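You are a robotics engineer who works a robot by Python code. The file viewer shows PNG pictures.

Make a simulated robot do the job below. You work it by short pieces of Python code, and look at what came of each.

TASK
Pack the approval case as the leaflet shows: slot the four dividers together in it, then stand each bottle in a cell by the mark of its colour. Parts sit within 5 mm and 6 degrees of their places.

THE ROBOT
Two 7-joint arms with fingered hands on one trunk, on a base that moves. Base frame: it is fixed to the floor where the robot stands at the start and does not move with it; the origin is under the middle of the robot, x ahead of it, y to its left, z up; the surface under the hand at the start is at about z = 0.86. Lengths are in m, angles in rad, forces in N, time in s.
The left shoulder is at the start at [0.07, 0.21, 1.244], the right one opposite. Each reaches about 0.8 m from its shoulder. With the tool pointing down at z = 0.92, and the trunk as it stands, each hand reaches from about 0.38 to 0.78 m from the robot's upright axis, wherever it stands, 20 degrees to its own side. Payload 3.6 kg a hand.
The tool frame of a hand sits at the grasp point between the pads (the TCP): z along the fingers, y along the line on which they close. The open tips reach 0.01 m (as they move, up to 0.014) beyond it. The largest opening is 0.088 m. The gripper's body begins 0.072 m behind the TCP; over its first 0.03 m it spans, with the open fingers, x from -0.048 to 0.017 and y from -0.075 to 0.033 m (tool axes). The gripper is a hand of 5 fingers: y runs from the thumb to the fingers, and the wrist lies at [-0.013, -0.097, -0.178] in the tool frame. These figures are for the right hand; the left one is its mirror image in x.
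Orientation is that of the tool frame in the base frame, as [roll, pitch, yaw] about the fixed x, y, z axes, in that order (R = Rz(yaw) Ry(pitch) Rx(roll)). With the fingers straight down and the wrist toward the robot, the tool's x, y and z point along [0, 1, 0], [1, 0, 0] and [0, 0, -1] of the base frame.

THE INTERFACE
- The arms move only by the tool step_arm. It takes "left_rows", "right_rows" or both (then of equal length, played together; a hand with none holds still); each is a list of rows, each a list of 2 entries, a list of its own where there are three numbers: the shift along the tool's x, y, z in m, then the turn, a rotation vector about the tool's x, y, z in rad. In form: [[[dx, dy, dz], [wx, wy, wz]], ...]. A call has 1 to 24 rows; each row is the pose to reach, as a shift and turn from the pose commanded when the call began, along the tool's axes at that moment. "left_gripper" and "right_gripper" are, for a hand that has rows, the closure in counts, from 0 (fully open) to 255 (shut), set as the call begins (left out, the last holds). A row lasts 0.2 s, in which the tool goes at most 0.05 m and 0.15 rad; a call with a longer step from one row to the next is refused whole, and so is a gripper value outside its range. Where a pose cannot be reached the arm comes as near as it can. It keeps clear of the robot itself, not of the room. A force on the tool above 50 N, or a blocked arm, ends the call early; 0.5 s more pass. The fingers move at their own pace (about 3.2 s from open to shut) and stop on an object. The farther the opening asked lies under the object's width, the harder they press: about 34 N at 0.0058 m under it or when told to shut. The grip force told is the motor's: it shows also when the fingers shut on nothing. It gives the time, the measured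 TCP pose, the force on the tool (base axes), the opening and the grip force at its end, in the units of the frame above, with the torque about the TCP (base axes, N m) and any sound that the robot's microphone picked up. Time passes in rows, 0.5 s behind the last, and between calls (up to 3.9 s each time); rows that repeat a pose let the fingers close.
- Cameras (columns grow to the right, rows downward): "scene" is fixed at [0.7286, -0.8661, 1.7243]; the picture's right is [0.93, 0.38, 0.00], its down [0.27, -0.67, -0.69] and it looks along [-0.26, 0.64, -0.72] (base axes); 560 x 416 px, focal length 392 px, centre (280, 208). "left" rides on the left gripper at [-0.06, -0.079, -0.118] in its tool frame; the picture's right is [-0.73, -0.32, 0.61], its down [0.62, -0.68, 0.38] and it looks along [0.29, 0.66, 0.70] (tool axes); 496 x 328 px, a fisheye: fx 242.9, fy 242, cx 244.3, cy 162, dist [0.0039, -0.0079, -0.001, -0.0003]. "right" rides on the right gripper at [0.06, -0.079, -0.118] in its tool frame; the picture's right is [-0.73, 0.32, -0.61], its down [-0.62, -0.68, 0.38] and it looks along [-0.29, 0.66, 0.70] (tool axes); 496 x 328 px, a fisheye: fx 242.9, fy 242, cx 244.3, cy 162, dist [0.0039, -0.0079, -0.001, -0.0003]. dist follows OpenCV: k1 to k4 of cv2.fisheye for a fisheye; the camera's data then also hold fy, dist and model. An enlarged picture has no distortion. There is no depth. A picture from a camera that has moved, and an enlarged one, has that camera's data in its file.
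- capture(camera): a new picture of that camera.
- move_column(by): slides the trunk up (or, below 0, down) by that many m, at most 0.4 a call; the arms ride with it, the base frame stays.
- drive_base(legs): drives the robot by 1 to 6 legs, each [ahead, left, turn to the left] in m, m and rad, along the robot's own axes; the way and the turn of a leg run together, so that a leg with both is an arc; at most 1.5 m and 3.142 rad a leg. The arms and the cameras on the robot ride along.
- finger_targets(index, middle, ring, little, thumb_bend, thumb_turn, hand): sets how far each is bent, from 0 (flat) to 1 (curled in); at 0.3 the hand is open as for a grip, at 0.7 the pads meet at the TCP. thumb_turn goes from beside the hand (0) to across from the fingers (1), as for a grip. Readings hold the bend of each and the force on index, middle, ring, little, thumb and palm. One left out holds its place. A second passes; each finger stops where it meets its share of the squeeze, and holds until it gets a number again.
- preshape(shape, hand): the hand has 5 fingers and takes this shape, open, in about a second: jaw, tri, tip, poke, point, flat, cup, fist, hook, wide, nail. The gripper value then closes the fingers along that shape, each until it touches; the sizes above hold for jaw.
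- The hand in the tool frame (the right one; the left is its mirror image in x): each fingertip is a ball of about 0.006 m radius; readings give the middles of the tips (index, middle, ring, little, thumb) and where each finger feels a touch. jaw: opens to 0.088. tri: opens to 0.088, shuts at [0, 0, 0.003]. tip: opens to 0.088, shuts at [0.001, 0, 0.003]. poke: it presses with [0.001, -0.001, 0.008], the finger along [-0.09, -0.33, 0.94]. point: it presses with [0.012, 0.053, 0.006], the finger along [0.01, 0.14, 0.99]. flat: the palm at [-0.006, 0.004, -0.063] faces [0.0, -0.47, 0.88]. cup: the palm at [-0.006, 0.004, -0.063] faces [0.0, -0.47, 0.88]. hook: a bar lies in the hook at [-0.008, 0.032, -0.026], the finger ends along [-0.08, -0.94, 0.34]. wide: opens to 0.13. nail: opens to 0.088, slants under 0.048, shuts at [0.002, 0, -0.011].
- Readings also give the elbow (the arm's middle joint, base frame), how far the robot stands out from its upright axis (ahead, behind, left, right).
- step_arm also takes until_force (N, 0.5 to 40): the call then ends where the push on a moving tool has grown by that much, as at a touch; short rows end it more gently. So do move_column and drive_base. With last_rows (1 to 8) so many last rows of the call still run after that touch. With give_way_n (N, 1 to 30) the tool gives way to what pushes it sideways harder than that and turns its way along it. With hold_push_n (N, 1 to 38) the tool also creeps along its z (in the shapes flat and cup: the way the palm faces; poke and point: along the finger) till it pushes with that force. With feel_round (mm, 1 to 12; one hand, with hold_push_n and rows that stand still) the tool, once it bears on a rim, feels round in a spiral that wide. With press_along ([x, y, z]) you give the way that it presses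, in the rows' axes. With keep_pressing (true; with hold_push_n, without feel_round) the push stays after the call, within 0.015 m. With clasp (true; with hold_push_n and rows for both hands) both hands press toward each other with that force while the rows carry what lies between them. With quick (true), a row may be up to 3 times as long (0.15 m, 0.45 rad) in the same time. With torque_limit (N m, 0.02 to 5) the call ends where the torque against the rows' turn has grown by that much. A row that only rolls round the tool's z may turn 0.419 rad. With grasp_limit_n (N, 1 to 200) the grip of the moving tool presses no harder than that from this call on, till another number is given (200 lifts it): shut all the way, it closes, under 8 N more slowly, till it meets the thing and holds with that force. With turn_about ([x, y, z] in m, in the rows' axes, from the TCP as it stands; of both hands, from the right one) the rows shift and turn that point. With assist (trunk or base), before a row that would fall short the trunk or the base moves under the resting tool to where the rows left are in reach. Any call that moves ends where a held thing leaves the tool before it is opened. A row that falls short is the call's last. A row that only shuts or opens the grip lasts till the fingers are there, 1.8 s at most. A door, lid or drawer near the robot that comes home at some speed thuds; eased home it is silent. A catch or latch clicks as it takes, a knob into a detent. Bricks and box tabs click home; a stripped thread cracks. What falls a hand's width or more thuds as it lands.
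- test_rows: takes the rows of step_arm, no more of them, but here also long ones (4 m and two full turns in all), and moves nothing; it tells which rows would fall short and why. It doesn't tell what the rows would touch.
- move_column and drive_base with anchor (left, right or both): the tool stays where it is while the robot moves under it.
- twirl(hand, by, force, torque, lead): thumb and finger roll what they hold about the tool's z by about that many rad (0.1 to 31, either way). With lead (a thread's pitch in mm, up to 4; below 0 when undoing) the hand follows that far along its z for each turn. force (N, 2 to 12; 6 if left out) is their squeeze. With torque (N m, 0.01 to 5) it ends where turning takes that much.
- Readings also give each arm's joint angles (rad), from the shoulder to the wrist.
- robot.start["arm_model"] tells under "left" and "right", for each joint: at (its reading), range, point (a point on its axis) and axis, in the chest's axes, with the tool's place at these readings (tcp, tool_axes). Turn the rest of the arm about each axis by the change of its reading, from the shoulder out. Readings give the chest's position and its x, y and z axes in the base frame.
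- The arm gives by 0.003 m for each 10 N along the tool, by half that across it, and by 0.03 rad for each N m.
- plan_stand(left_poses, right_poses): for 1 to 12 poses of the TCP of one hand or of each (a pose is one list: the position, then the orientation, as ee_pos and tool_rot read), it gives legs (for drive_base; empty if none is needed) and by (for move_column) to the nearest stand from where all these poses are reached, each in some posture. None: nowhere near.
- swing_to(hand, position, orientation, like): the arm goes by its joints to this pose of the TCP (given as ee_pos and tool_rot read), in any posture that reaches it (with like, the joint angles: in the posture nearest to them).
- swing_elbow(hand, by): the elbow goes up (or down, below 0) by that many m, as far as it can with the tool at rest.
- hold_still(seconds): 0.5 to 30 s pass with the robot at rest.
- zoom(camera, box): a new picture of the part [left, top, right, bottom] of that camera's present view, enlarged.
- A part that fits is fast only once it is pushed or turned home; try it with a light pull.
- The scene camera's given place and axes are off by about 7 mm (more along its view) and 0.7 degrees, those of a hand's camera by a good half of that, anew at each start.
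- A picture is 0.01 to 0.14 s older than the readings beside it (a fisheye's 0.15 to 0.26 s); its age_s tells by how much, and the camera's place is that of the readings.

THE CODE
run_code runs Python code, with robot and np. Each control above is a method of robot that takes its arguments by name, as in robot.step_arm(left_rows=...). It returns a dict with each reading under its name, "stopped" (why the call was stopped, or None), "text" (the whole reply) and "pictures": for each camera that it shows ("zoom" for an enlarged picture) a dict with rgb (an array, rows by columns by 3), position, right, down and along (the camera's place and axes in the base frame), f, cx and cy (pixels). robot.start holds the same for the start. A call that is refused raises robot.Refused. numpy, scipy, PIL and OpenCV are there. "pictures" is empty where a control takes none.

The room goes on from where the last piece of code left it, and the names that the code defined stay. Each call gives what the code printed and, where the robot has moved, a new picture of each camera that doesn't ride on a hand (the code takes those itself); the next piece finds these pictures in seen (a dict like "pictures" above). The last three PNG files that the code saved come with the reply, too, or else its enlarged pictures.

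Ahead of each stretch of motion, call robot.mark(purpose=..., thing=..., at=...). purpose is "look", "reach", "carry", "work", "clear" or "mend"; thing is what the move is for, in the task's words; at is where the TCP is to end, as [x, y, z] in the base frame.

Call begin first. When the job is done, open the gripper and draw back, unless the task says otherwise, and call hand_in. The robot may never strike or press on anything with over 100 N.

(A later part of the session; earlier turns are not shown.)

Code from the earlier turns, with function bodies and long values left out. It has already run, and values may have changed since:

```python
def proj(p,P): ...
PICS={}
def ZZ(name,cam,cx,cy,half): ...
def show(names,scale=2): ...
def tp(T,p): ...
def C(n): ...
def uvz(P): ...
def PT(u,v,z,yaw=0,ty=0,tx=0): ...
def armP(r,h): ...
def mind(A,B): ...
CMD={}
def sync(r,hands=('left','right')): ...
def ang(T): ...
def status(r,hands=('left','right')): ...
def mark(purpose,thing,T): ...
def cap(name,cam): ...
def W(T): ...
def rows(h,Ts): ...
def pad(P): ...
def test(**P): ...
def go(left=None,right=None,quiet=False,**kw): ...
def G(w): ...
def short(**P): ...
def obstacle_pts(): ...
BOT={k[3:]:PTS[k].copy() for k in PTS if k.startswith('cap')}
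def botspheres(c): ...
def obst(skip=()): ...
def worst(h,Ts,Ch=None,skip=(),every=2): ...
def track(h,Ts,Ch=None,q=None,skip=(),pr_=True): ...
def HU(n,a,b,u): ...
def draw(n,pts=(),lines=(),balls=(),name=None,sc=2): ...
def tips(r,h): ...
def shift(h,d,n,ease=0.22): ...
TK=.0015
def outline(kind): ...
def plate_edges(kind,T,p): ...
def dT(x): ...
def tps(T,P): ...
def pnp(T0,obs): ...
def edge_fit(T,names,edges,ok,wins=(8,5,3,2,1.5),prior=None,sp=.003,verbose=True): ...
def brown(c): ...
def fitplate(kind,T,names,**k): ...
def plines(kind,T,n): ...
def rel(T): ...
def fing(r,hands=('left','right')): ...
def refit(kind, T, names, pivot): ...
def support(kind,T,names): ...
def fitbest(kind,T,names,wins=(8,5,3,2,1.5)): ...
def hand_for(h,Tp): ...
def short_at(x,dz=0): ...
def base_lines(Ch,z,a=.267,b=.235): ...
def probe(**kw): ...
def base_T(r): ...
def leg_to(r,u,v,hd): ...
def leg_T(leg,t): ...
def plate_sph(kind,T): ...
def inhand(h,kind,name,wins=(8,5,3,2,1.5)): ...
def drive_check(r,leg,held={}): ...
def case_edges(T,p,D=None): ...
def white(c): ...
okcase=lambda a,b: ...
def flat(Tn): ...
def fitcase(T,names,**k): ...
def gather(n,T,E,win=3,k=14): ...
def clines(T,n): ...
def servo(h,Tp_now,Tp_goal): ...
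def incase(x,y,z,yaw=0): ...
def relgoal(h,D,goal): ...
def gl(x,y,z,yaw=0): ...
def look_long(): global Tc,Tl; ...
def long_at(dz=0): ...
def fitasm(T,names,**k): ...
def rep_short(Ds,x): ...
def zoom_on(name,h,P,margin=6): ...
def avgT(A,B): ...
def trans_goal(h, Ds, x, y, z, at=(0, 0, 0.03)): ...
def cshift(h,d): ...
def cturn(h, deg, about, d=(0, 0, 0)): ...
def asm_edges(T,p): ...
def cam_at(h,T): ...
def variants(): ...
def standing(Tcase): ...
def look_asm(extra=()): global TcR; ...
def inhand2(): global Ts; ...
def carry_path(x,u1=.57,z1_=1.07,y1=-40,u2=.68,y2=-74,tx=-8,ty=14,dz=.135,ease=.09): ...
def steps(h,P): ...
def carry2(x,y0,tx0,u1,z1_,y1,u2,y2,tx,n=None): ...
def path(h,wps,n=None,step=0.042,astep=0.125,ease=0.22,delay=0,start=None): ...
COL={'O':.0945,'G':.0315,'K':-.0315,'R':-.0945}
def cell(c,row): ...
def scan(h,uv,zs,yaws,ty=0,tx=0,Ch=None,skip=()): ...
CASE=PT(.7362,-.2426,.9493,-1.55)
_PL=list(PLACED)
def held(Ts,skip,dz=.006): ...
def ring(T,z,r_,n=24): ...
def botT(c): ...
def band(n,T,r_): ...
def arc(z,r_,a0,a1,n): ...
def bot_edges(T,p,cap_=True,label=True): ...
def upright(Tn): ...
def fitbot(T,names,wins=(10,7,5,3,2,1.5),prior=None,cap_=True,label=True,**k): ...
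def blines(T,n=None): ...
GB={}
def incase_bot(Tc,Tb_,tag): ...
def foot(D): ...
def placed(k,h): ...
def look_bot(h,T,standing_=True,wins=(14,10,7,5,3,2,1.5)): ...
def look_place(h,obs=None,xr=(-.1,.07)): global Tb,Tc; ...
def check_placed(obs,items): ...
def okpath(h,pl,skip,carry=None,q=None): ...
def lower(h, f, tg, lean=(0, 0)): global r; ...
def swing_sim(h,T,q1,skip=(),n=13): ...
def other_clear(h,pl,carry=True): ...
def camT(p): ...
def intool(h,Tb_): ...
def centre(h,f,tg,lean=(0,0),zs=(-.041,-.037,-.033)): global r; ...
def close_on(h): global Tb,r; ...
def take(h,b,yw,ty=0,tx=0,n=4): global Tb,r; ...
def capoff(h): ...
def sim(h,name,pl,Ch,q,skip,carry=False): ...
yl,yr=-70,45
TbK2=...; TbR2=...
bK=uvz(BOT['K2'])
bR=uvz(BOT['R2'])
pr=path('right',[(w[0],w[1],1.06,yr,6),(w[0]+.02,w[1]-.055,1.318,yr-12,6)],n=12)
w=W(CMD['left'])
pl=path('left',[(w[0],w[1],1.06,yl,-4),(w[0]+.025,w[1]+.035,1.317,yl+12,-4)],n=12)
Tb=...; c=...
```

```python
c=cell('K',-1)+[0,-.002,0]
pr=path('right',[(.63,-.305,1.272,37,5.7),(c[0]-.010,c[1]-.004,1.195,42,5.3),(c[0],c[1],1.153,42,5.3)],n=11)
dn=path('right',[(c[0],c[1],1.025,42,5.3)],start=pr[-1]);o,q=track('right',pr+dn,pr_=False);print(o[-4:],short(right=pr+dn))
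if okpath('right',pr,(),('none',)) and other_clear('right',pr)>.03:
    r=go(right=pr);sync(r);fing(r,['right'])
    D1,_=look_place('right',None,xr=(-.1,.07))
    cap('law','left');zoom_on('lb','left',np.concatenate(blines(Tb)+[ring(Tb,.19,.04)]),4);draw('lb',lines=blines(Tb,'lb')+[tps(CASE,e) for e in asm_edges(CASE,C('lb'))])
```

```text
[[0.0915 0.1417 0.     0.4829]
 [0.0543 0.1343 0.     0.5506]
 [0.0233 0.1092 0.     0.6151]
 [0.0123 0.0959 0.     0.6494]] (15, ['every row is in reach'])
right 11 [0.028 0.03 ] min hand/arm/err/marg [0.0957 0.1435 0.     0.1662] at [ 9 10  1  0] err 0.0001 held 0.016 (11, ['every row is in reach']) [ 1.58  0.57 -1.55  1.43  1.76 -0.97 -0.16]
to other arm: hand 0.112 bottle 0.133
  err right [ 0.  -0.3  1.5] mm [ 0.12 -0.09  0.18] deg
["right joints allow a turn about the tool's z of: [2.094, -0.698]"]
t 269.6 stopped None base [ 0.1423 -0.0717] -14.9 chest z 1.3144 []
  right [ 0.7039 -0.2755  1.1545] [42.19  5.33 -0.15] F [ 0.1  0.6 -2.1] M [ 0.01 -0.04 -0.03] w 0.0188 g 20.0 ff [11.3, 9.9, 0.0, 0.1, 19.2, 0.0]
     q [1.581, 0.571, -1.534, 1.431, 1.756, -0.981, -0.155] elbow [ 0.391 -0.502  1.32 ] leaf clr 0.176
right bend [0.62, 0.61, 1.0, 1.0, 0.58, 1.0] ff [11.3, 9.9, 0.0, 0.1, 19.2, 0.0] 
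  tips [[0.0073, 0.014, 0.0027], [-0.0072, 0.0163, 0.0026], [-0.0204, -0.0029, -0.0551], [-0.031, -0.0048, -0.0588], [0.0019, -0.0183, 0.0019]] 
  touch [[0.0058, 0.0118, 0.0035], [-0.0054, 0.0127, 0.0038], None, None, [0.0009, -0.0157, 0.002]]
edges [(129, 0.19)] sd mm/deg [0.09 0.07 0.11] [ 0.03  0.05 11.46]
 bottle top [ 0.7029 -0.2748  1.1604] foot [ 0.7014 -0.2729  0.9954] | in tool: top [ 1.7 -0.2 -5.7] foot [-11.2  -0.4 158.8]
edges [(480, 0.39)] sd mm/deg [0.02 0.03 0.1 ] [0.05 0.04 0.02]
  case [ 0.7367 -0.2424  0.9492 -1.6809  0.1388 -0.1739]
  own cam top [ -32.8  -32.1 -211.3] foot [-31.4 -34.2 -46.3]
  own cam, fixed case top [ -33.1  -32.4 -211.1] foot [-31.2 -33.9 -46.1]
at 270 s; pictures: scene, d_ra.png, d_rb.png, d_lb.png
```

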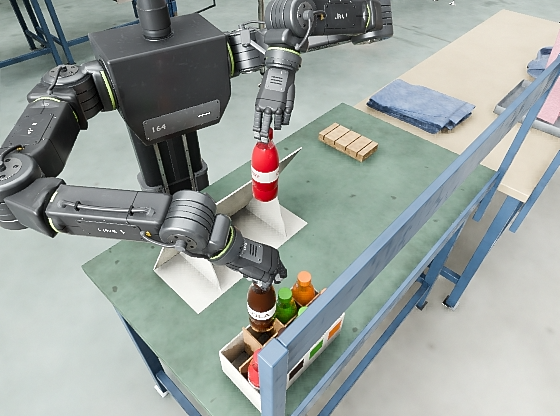

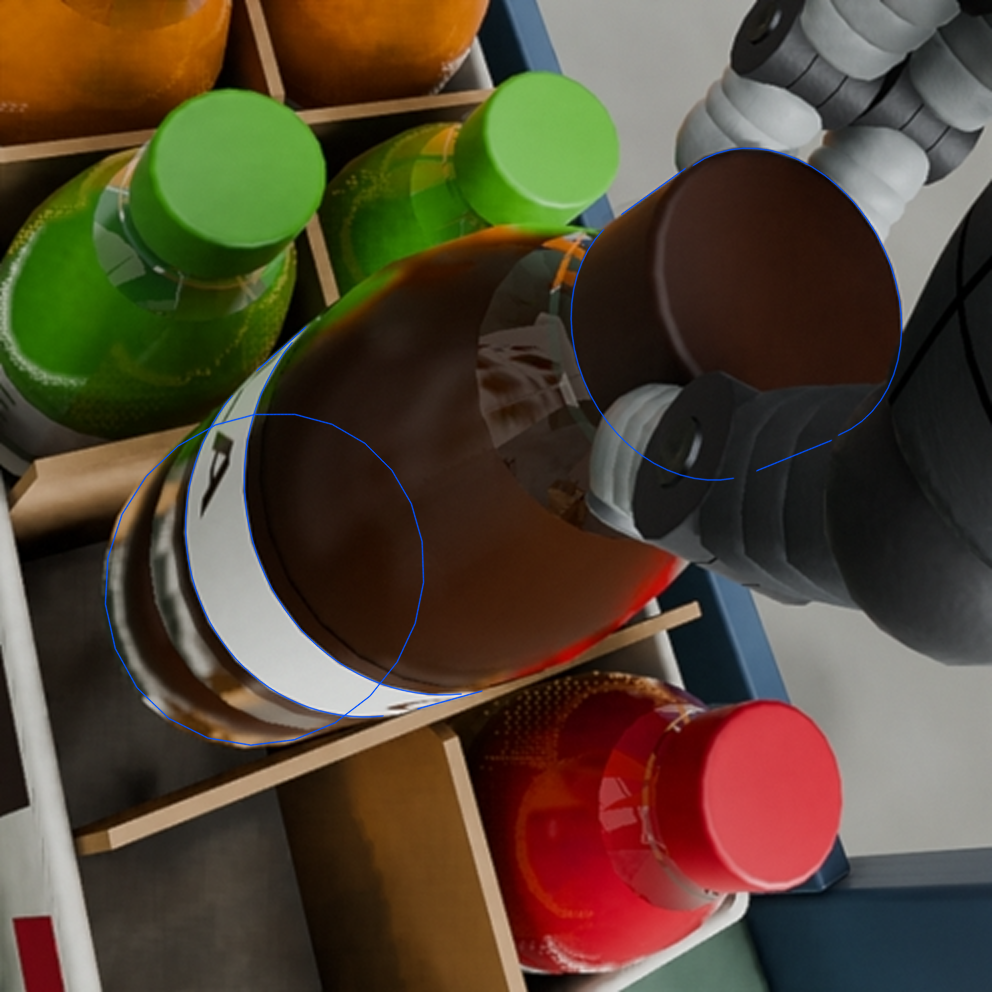

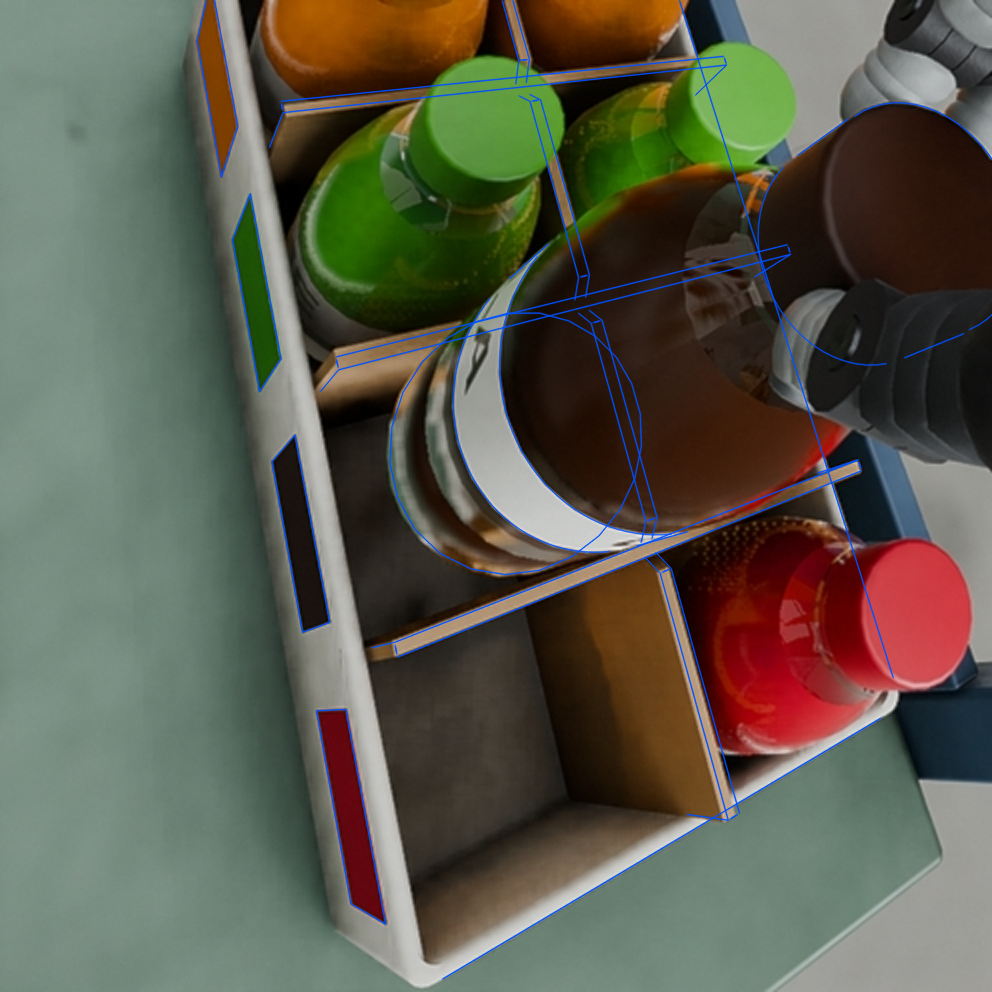

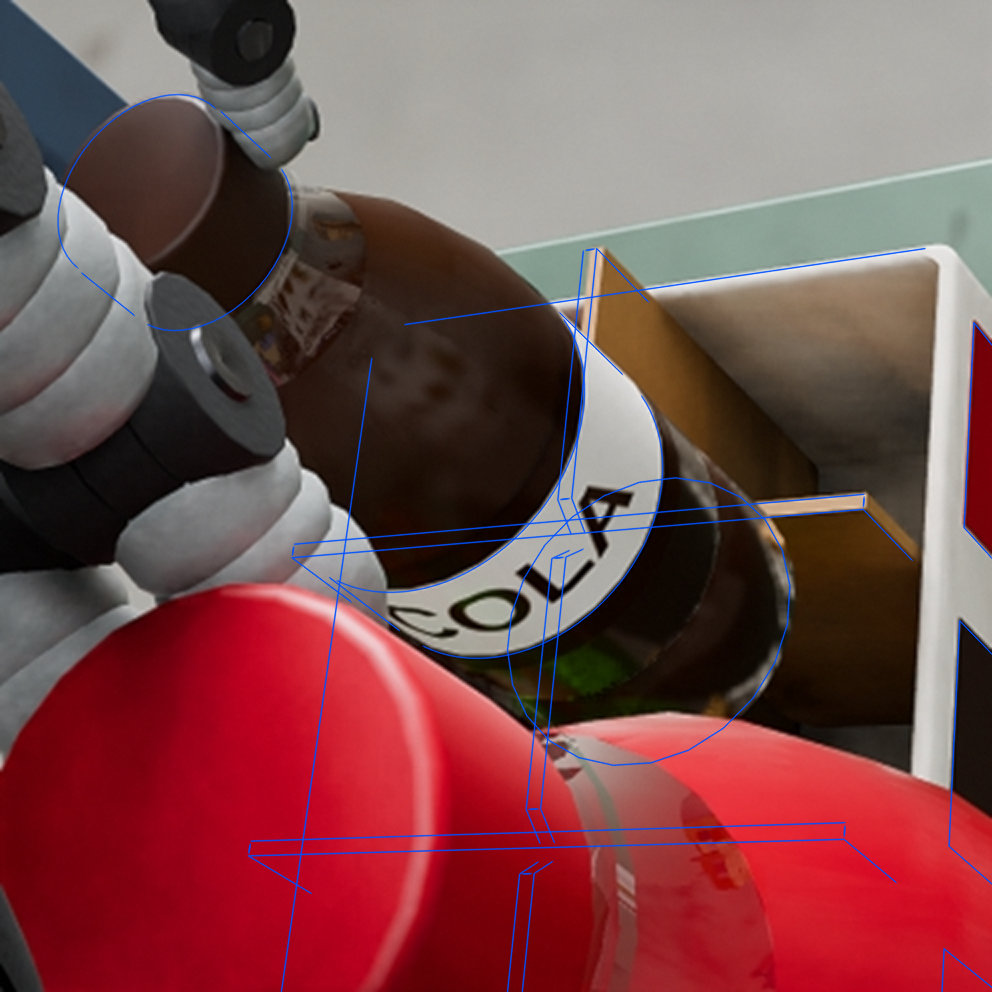

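```python
lower('right',(-.0313,-.0337,-.0455),(-.0317,-.0323),lean=(-.001,.001))
```

```text
err right [0.4 0.1 5.7] mm [-0.02  0.07 -0.05] deg
["right joints allow a turn about the tool's z of: [2.269, -0.873]", "stopped in row 13 (right hand): the force on the tool changed by as much as was asked; the commanded pose now lies on the row's line, as far along as the tool got"]
t 275.8 stopped stopped in row 13 (right hand): the force on the tool changed by as much as was asked; the commanded pose now lies on the row's line, as far along as the tool got base [ 0.1423 -0.0717] -14.9 chest z 1.3162 []
  right [ 0.7047 -0.2749  1.0247] [42.13  4.87 -0.09] F [-0.6 -0.  -0.4] M [-0.03  0.01  0.02] w 0.0186 g 20.5 ff [10.8, 10.3, 0.0, 0.1, 19.4, 0.0]
     q [1.368, 0.534, -1.616, 1.351, 1.665, -0.764, -0.248] elbow [ 0.391 -0.492  1.259] leaf clr 0.096
foot depth 0.0843 tcp in case [-33.1 -30.6 -75.4] above pick 0.0033
at 276 s; pictures: scene, v0_ra.png
```

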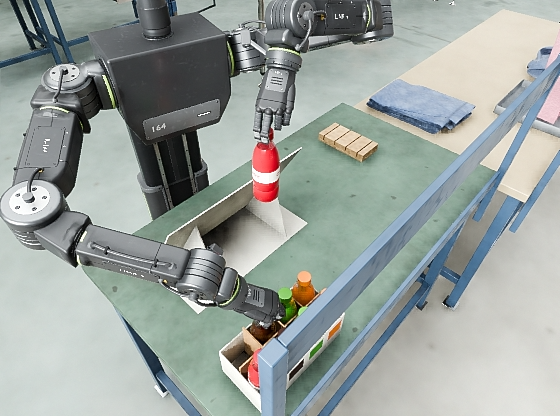

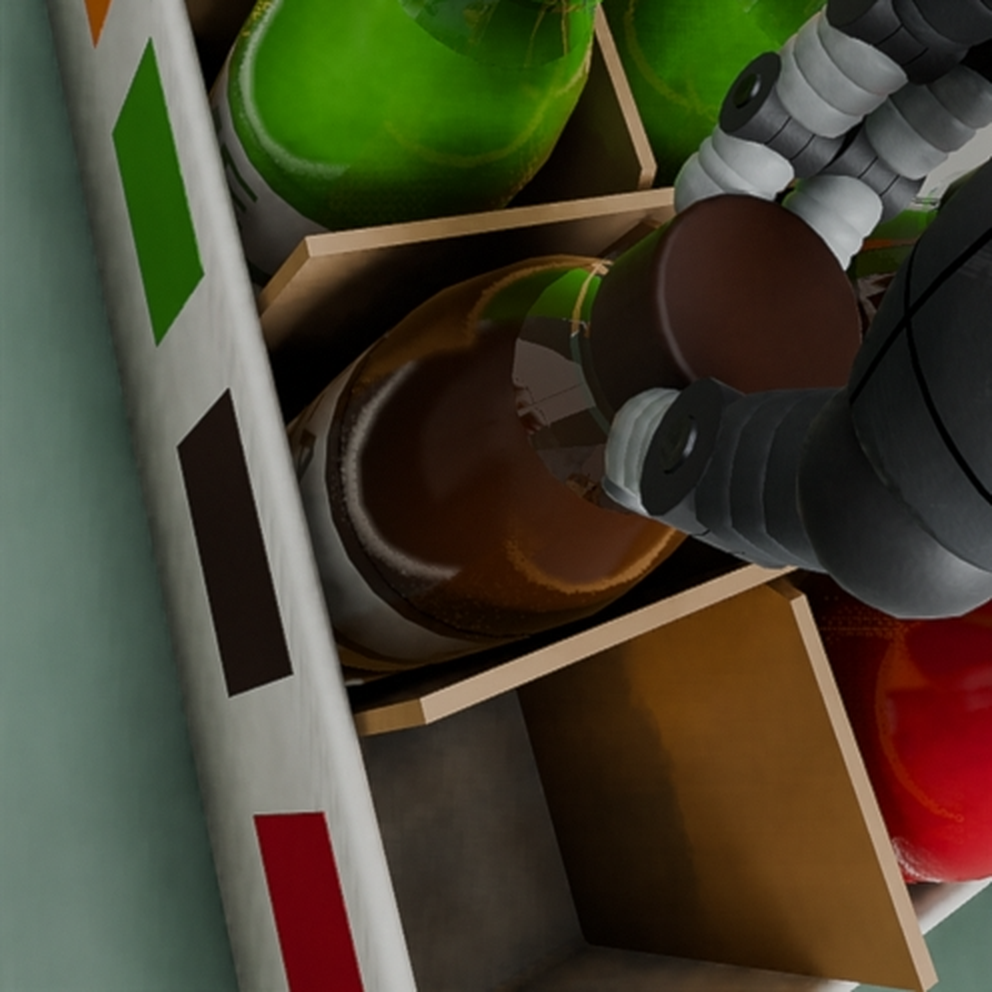

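```python
placed('K2','right')
w=W(CMD['right'])
pr=path('right',[(w[0],w[1],1.058,42,4.9),(w[0]-.025,w[1]-.03,1.108,40,4),(.585,-.43,1.185,26,3),(.555,-.47,1.195,23,3)],n=11)
print(proj(cam_at('right',pr[-1]),np.r_[tps(CASE,[(x,y,-.08) for x in (-.11,.11) for y in (-.046,.046)]),[tp(pr[-1],(.007,.032,0))]]).round(0))
o,q=track('right',pr,skip=('K2',),pr_=False);sh=short(right=pr);print(o.min(0),o[:3,0],sh)
if sh[1]==['every row is in reach'] and o[2:,:2].min()>.02 and other_clear('right',pr,False)>.03:
    mark('clear','second cola bottle',pr[-1])
    r=go(right=[CMD['right']]*2,right_gripper=G(.046));print(r['right_width'])
    if max(r['right_finger forces'])<1:
        r=go(right=pr);sync(r)
        c=cell('R',-1)+[-.002,0,0]
        pl=path('left',[(.625,-.225,1.28,-52,-4.4),(c[0]-.02,c[1]+.02,1.212,-48,-4.5),(c[0],c[1],1.151,-47,-4.5)],n=13)
        dn=path('left',[(c[0],c[1],1.023,-47,-4.5)],start=pl[-1]);o,q=track('left',pl+dn,pr_=False);print(o[-4:]);other_clear('left',dn)
        if okpath('left',pl,(),('none',)) and other_clear('left',pl)>.03:
            mark('carry','second red bottle',PT(c[0],c[1],1.023))
            r=go(left=pl);sync(r);fing(r,['left'])
            D1,D2=look_place('left','right',xr=(-.13,.0))
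```

```text
[[188. 127.]
 [228. 113.]
 [131.  34.]
 [170.  31.]
 [250. 164.]]
[0.0164 0.0986 0.     0.3544] [0.0164 0.0283 0.0569] (11, ['every row is in reach'])
to other arm: hand 0.156 bottle 1.000
  err right [-0.5 -0.1  0.1] mm [ 0.03 -0.12 -0.01] deg
["right joints allow a turn about the tool's z of: [2.269, -0.873]"]
t 277.7 stopped None base [ 0.1423 -0.0717] -14.9 chest z 1.3163 []
  right [ 0.7042 -0.275   1.0248] [42.13  4.81 -0.21] F [-1.1 -0.4 -0.4] M [-0.03 -0.01  0.04] w 0.0461 g 0.1 ff [0.0, 0.1, 0.0, 0.0, 0.0, 0.1]
     q [1.368, 0.534, -1.616, 1.353, 1.665, -0.764, -0.25] elbow [ 0.391 -0.492  1.259] leaf clr 0.096
0.0461
  err right [-2.1 -0.5 -1.6] mm [ 0.02 -0.09 -0.12] deg
["right joints allow a turn about the tool's z of: [1.92, -0.873]"]
t 280.5 stopped None base [ 0.1423 -0.0717] -14.9 chest z 1.319 []
  right [ 0.5529 -0.4705  1.1934] [22.88  2.98 -0.09] F [ 0.4 -0.7 -0.3] M [0.01 0.02 0.  ] w 0.0461 g 0.0 ff [0.1, 0.0, 0.0, 0.1, 0.0, 0.0]
     q [1.625, 1.314, -1.459, 1.934, 1.707, -1.07, -0.028] elbow [ 0.19  -0.603  1.328] leaf clr 0.267
[[0.0891 0.1402 0.     0.488 ]
 [0.0523 0.1252 0.     0.4777]
 [0.0228 0.1094 0.     0.4592]
 [0.0102 0.099  0.     0.4451]]
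to other arm: hand 0.111 bottle 0.153
left 13 [0.032 0.027] min hand/arm/err/marg [0.1002 0.1484 0.     0.1972] at [12 12  1  0] err 0.0002 held 0.013 (13, ['every row is in reach']) [ 1.67  0.09 -1.7   1.21  1.37 -0.92  0.7 ]
to other arm: hand 0.118 bottle 0.130
  err left [-0.8 -0.6 -1.2] mm [-0.11  0.17 -0.14] deg
["left joints allow a turn about the tool's z of: [1.047, -1.222]"]
t 284.5 stopped None base [ 0.1423 -0.0717] -14.9 chest z 1.3169 []
  left [ 0.6993 -0.3368  1.1498] [-47.13  -4.7    0.03] F [-0.   1.4 -2.8] M [ 0.   -0.03  0.02] w 0.0182 g 19.7 ff [9.9, 10.5, 0.0, 0.1, 19.4, 0.0]
     q [1.677, 0.106, -1.695, 1.239, 1.372, -0.925, 0.707] elbow [0.567 0.036 1.346] leaf clr 0.151
left bend [0.62, 0.62, 1.0, 1.0, 0.58, 1.0] ff [9.9, 10.5, 0.0, 0.1, 19.4, 0.0] 
  tips [[-0.0076, 0.0137, 0.0028], [0.0071, 0.0154, 0.0024], [0.0209, -0.0042, -0.0547], [0.0309, -0.0047, -0.0588], [-0.0004, -0.0205, 0.0034]] 
  touch [[-0.0069, 0.0112, 0.0034], [0.0064, 0.0118, 0.0028], None, None, [0.0, -0.0152, 0.0021]]
edges [(131, 0.21)] sd mm/deg [0.08 0.24 0.31] [0.05 0.04 1.69]
 bottle top [ 0.699  -0.3348  1.1578] foot [ 0.6965 -0.3369  0.9929] | in tool: top [ 0.4 -1.7 -8.1] foot [ 10.7  -1.7 156.6]
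edges [(370, 0.34)] sd mm/deg [0.02 0.04 0.1 ] [0.05 0.05 0.03]
  case [ 0.7371 -0.2434  0.9485 -1.776  -0.262   0.1137]
  own cam top [ -93.5  -35.7 -208.8] foot [-94.9 -37.9 -43.8]
  own cam, fixed case top [ -93.1  -34.7 -208.5] foot [-95.4 -37.2 -43.6]
edges [(122, 0.05)] sd mm/deg [0.21 0.16 0.3 ] [0.08 0.08 0.07]
  case [ 0.7379 -0.2429  0.9502 -1.5834 -0.1601 -0.1848]
edges [(149, 0.11)] sd mm/deg [0.07 0.16 0.1 ] [ 0.06  0.03 11.46]
  other cam top [ -93.6  -36.9 -209.5] foot [-95.3 -38.6 -44.6]
at 284 s; pictures: scene, d_la.png, d_lb.png, d_rb.png
```

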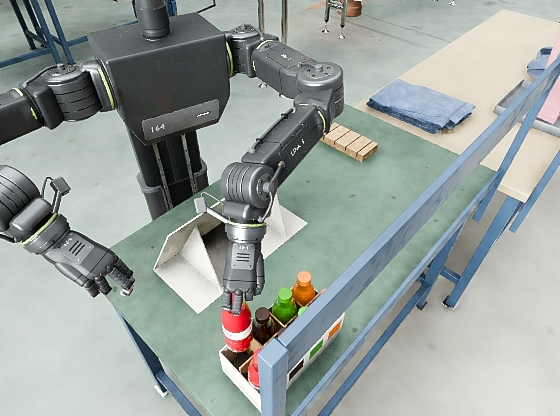

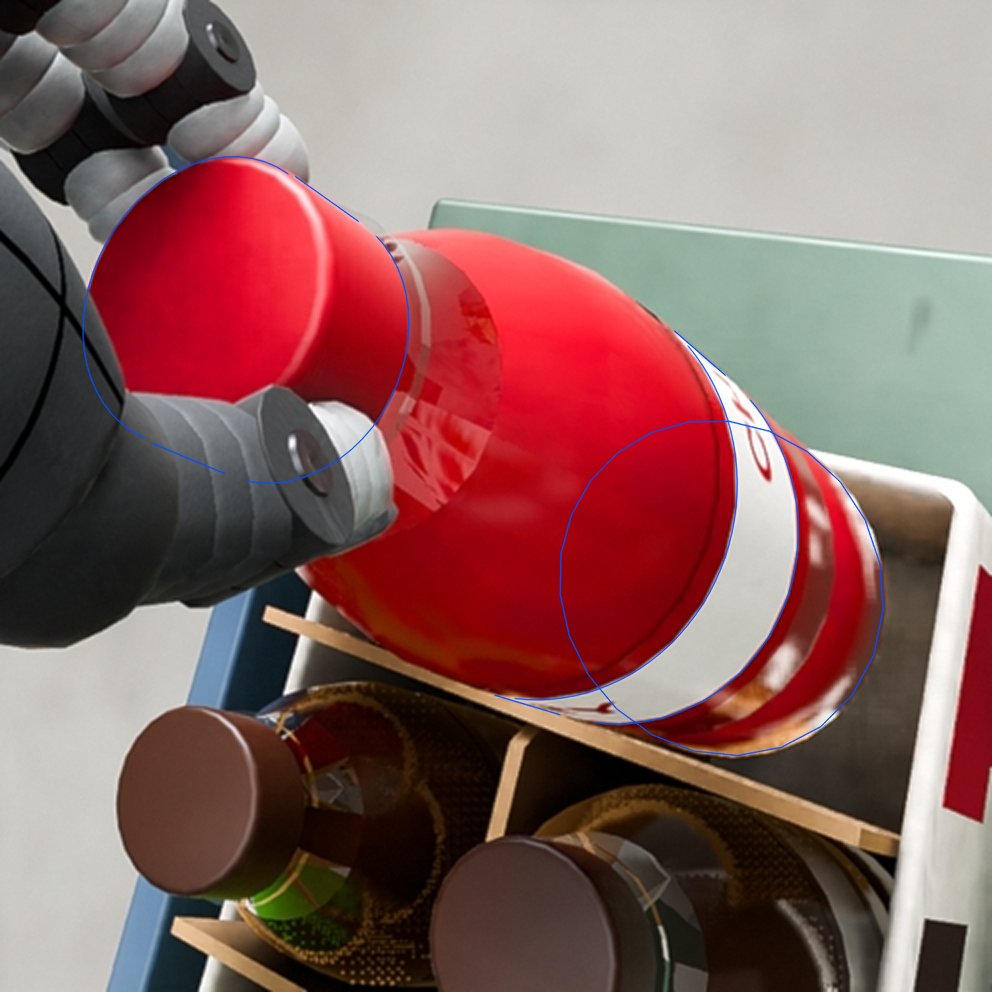

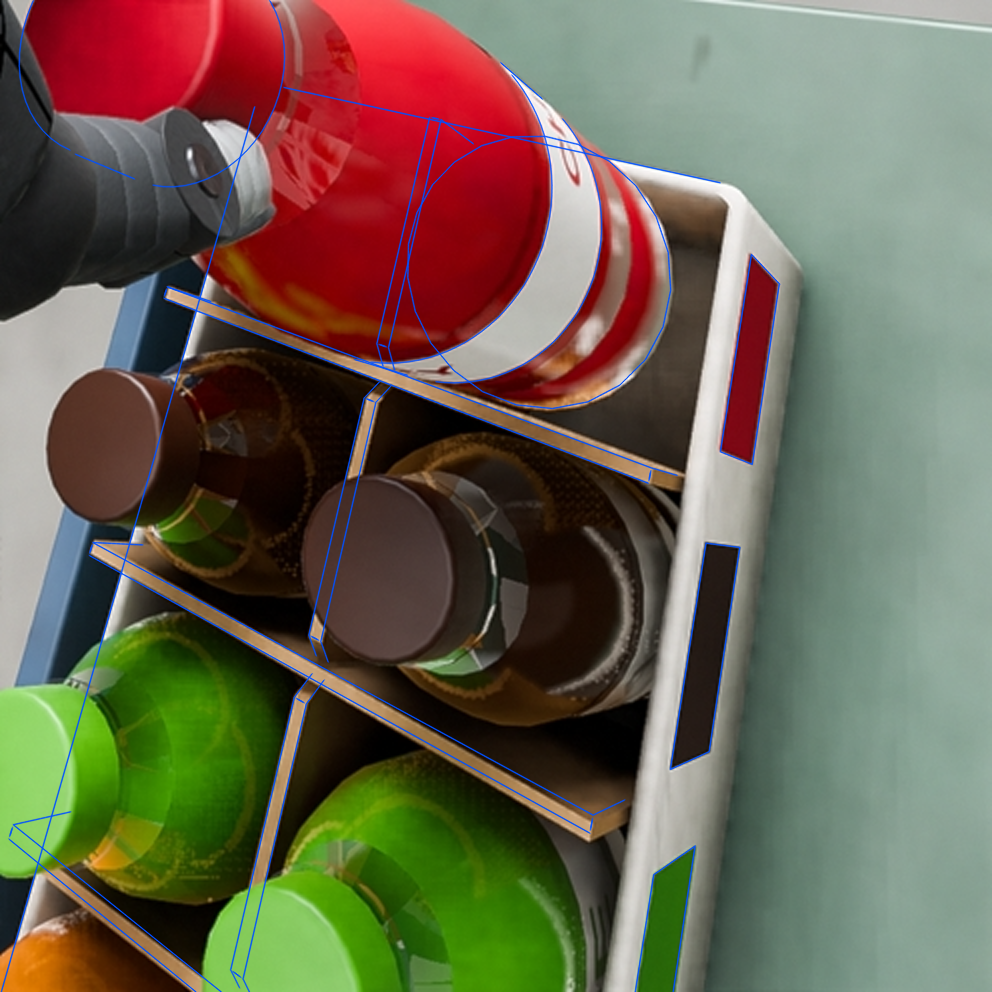

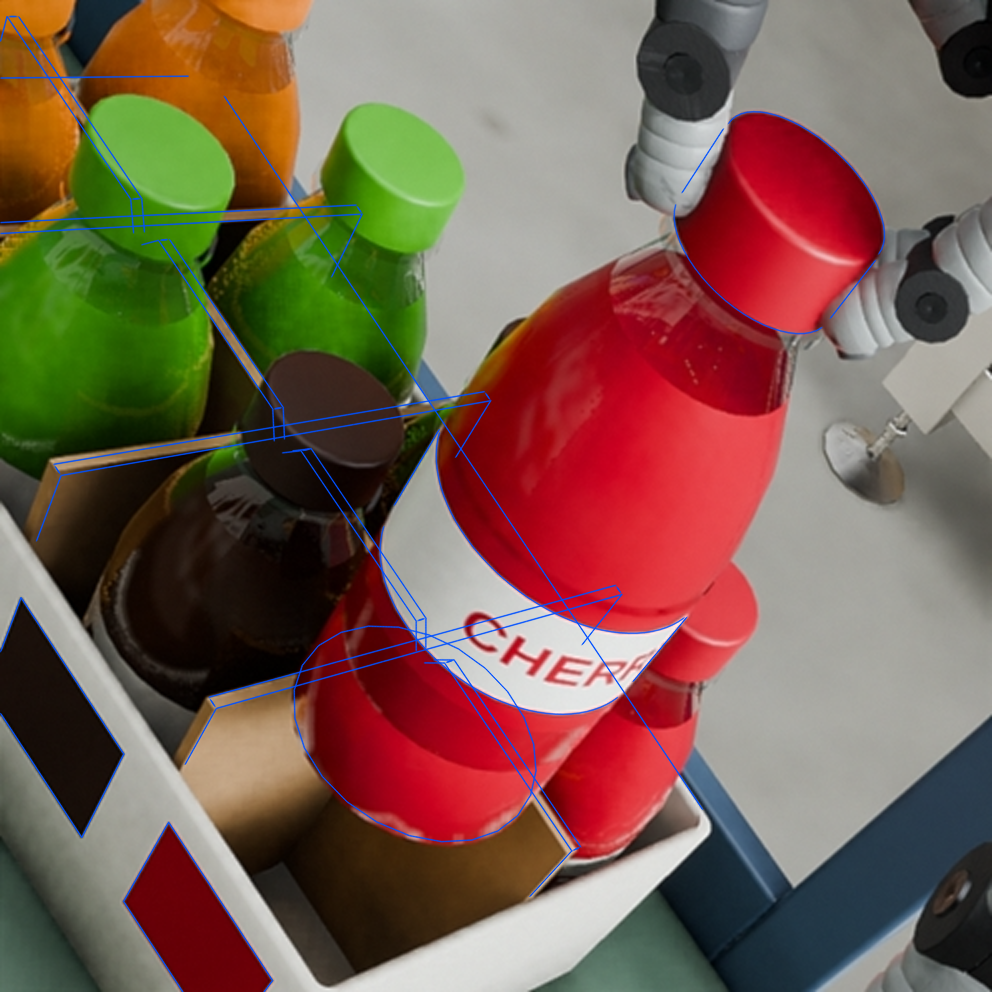

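```python
lower('left',(-.0951,-.0376,-.0438),(-.0949,-.0322),lean=(.0016,.002))
```

```text
err left [0.8 0.9 6.9] mm [-0.09 -0.21 -0.15] deg
["left joints allow a turn about the tool's z of: [0.873, -1.222]", "stopped in row 13 (left hand): the force on the tool changed by as much as was asked; the commanded pose now lies on the row's line, as far along as the tool got"]
t 290.7 stopped stopped in row 13 (left hand): the force on the tool changed by as much as was asked; the commanded pose now lies on the row's line, as far along as the tool got base [ 0.1423 -0.0717] -14.9 chest z 1.317 []
  left [ 0.7036 -0.3373  1.0229] [-47.31  -3.72  -0.26] F [-0.3  0.6 -2. ] M [ 0.    0.02 -0.01] w 0.0183 g 19.7 ff [8.8, 10.8, 0.0, 0.0, 18.9, 0.0]
     q [1.459, 0.051, -1.799, 1.124, 1.178, -0.742, 0.754] elbow [0.558 0.022 1.276] leaf clr 0.101
foot depth 0.0831 tcp in case [-95.5 -30.  -73.6] above pick 0.0035
at 291 s; pictures: scene, v0_la.png
```

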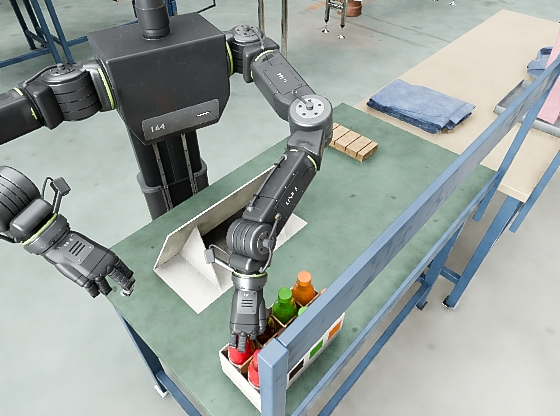

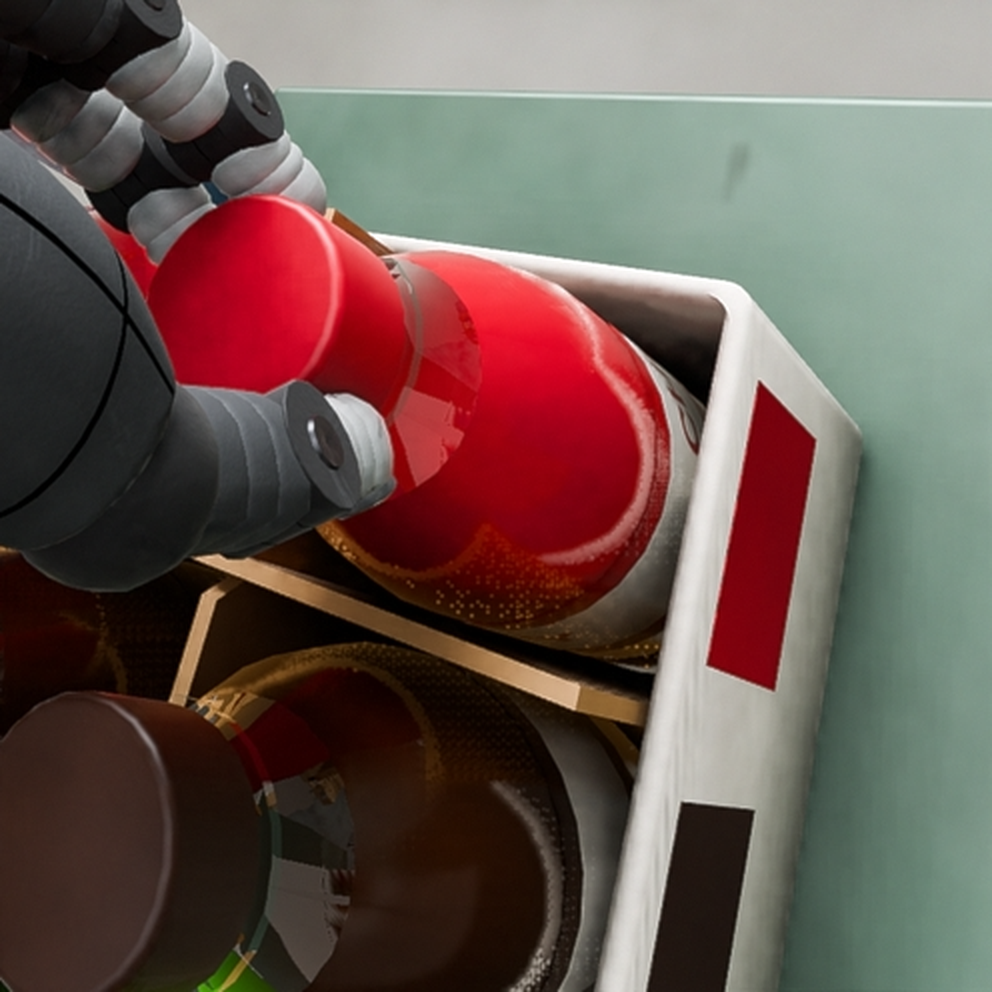

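```python
placed('R2','left')
w=W(CMD['left'])
pl=path('left',[(w[0],w[1],1.058,-47.3,-3.7),(w[0]-.008,w[1]+.04,1.12,-45,-3),(.665,-.13,1.21,-34,-2),(.66,-.08,1.22,-32,-2)],n=11)
print(proj(cam_at('left',pl[-1]),np.r_[tps(CASE,[(x,y,-.08) for x in (-.11,.11) for y in (-.046,.046)]),[tp(pl[-1],(-.007,.05,0)),tp(pl[-1],(0,-.05,0))]]).round(0))
o,q=track('left',pl,skip=('R2',),pr_=False);sh=short(left=pl);print(o.min(0),o[:3,0],sh)
if sh[1]==['every row is in reach'] and o[2:,:2].min()>.02:
    mark('clear','second red bottle',pl[-1])
    r=go(left=[CMD['left']]*2,left_gripper=G(.046));print(r['left_width'])
    if max(r['left_finger forces'])<1:
        r=go(left=pl,right=[CMD['right']],left_gripper=0,right_gripper=0);sync(r)
        for h in ('left','right'):
            s=h[0];cap(s+'aw',h);zoom_on(s+'c',h,tps(CASE,[(x,y,z) for x in (-.13,.13) for y in (-.067,.067) for z in (-.07,.085)]))
        show(['lc','rc'])
```

```text
[[380.  78.]
 [333.  72.]
 [330. 199.]
 [281. 178.]
 [238. 147.]
 [283. 272.]]
[0.0148 0.1003 0.     0.2455] [0.0148 0.0276 0.0556] (11, ['every row is in reach'])
  err left [-0.4 -0.1  0.1] mm [ 0.   -0.    0.11] deg
["left joints allow a turn about the tool's z of: [0.873, -1.222]"]
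t 292.5 stopped None base [ 0.1423 -0.0717] -14.9 chest z 1.3171 []
  left [ 0.7032 -0.3373  1.023 ] [-47.19  -3.72  -0.26] F [-1.1  0.4  0.5] M [0.01 0.   0.01] w 0.0477 g 0.1 ff [0.0, 0.0, 0.1, 0.1, 0.0, 0.1]
     q [1.457, 0.049, -1.799, 1.122, 1.178, -0.742, 0.754] elbow [0.558 0.02  1.274] leaf clr 0.100
0.0477
  err left [-1.  -2.  -0.6] mm [-0.08 -0.12  0.17] deg
  err right [0.1 0.6 0.1] mm [0. 0. 0.] deg
["left joints allow a turn about the tool's z of: [1.745, -1.745]", "right joints allow a turn about the tool's z of: [1.92, -0.873]"]
t 295.2 stopped None base [ 0.1423 -0.0717] -14.9 chest z 1.3166 []
  left [ 0.659  -0.082   1.2194] [-31.84  -2.01  -0.15] F [-0.4  0.  -0.2] M [-0.02  0.02 -0.03] w 0.0854 g 0.1 ff [0.0, 0.0, 0.0, 0.0, 0.0, 0.0]
     q [1.902, 0.897, -1.684, 2.105, 1.306, -1.18, 1.012] elbow [0.522 0.272 1.38 ] leaf clr 0.196
  right [ 0.5528 -0.4701  1.1935] [22.88  2.98 -0.09] F [ 0.9 -0.7 -0.1] M [0.02 0.04 0.01] w 0.0799 g 0.2 ff [0.1, 0.0, 0.1, 0.0, 0.0, 0.1]
     q [1.686, 1.314, -1.525, 1.932, 1.719, -1.059, -0.028] elbow [ 0.19  -0.601  1.33 ] leaf clr 0.266
at 297 s; pictures: scene, v0_lc.png, v1_rc.png
```

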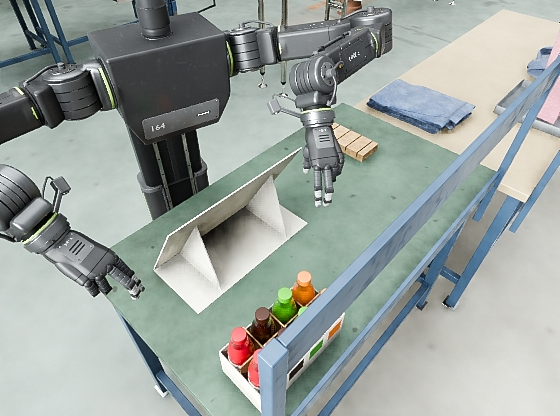

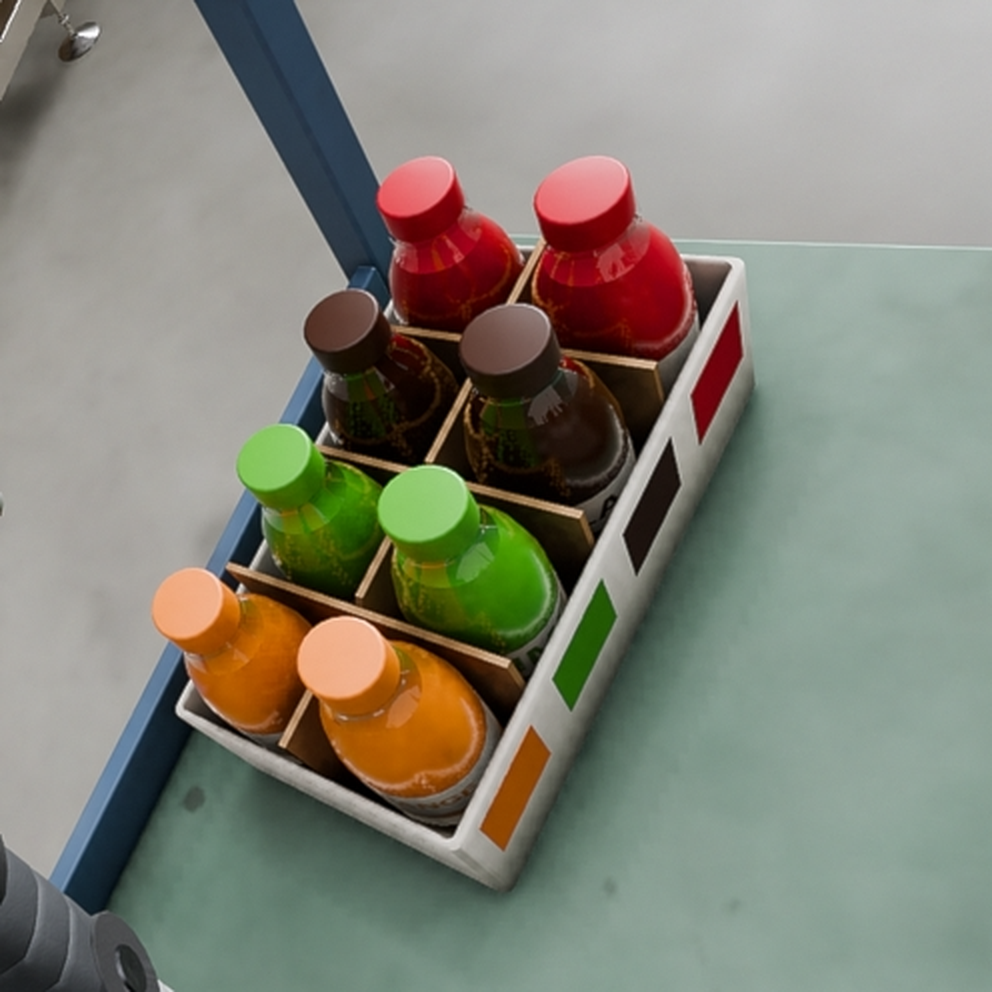

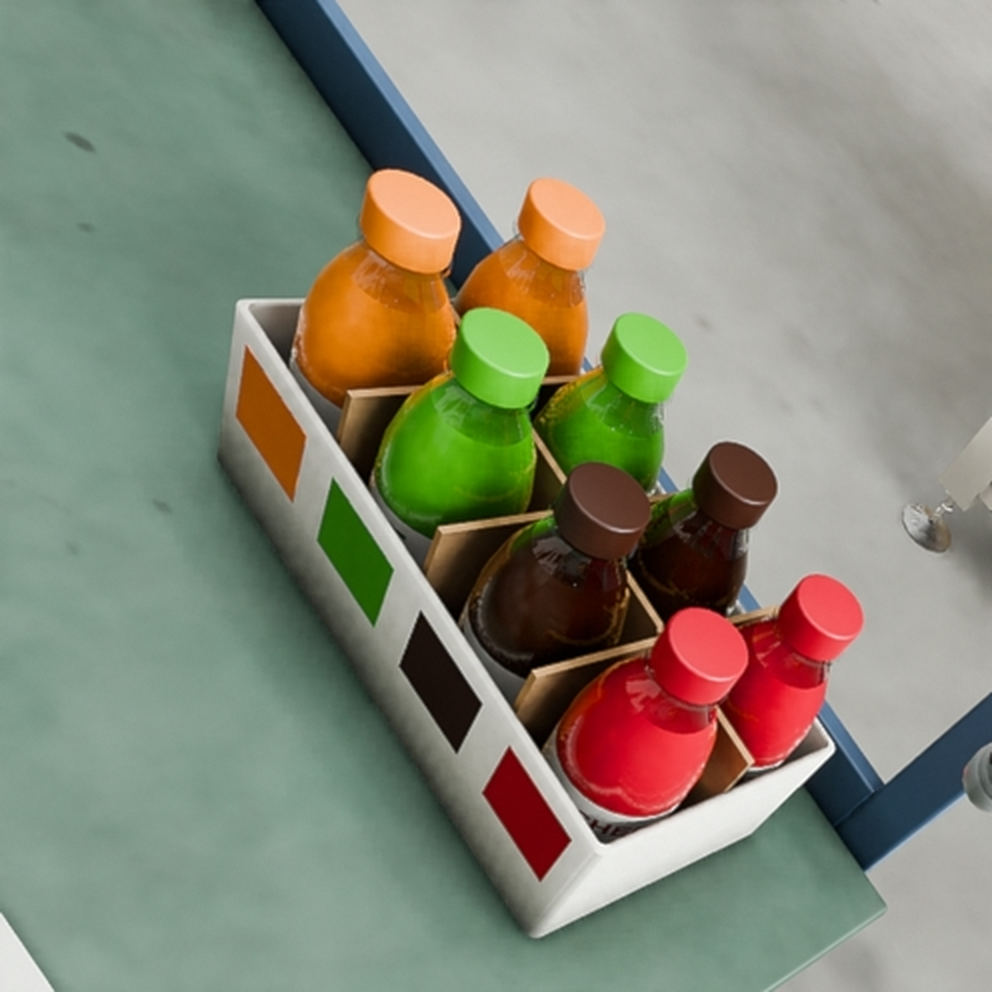

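```python
for h in ('left','right'):
    s=h[0];Tc=fitcase(CASE,[s+'c'],wins=(10,6,4,3,2));print(h,W(Tc));M=CASE@np.linalg.inv(Tc)
    p=dict(PICS[s+'c']);p['position']=tp(M,np.array(p['position']))
    for k in ('right','down','along'):p[k]=M[:3,:3]@np.array(p[k])
    PICS[s+'f']=p
Ln={'lf':[],'rf':[]}
for k in 'OGKR':
    for row in (1,-1):
        T2=fitbot(CASE@gl(COL[k],row*.0315,-.0805),['lf','rf'],wins=(7,5,3,2,1.5),label=False,prior=lambda Tn:np.tile(upright(Tn),6),verbose=False)
        d=tp(np.linalg.inv(CASE),T2[:3,3]);e=d[:2]-[COL[k],row*.0315];print(k,row,(d*1000).round(1),'off %.1f mm'%(np.linalg.norm(e)*1000))
        for n in Ln: Ln[n]+=[tps(T2,e) for e in bot_edges(T2,C(n),True,False)]
def top_edges(kind):
    L_=.1245 if kind=='long' else .0615
    sp=[(-L_,-.07),(-.056,-.007),(.007,.056),(.07,L_)] if kind=='long' else [(-L_,L_)]
    return lambda T,p:np.array([[(a,s*TK,0),(b,s*TK,0)] for a,b in sp for s in (-1,1)]+[[(x,s*TK,0),(x,s*TK,.022)] for x in (-L_,L_) for s in (-1,1)])
for kind,Dp in _PL:
    T=edge_fit(CASE@Dp,['lf','rf'],top_edges(kind),lambda a,b:brown(a)|brown(b),wins=(3,2,1.5,1.2),sp=.002,verbose=False);D=np.linalg.inv(CASE)@T
    print(kind,(D[:3,3]*1000).round(1),rel(D if kind=='long' else np.linalg.inv(gl(0,0,0,90))@D)[3:])
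    for n in Ln: Ln[n]+=[tps(T,e) for e in top_edges(kind)(T,None)]
for n in Ln: draw(n,lines=Ln[n])
cap('sc','scene');c=proj(C('sc'),CASE[:3,3])[0];ZZ('sf','scene',c[0],c[1],65);show(['sf'])
```

```text
edges [(153, 0.06)] sd mm/deg [0.16 0.09 0.26] [0.07 0.09 0.04]
left [ 0.7367 -0.243   0.9489 -1.6915  0.0911  0.0049]
edges [(120, 0.05)] sd mm/deg [0.21 0.17 0.31] [0.09 0.08 0.06]
right [ 0.7379 -0.2427  0.9493 -1.4594 -0.048  -0.3249]
O 1 [ 94.9  33.1 -80.6] off 1.6 mm
O -1 [ 92.8 -31.2 -81. ] off 1.7 mm
G 1 [ 29.5  29.7 -80.5] off 2.7 mm
G -1 [ 32.8 -31.9 -81. ] off 1.4 mm
K 1 [-32.7  32.  -80.6] off 1.3 mm
K -1 [-33.3 -31.3 -80.9] off 1.8 mm
R 1 [-95.7  30.8 -80.5] off 1.4 mm
R -1 [-95.5 -31.1 -80.7] off 1.1 mm
long [ -1.2  -0.6 -25.4] [ -0.22   0.18 -13.14]
short [ 61.8   0.  -24.4] [-0.29  0.21 -0.2 ]
short [ -0.8   0.3 -24.5] [-0.23  1.4   0.17]
short [-64.1   0.4 -24.4] [-0.32  1.08  0.14]
at 300 s; pictures: d_lf.png, d_rf.png, v0_sf.png
```

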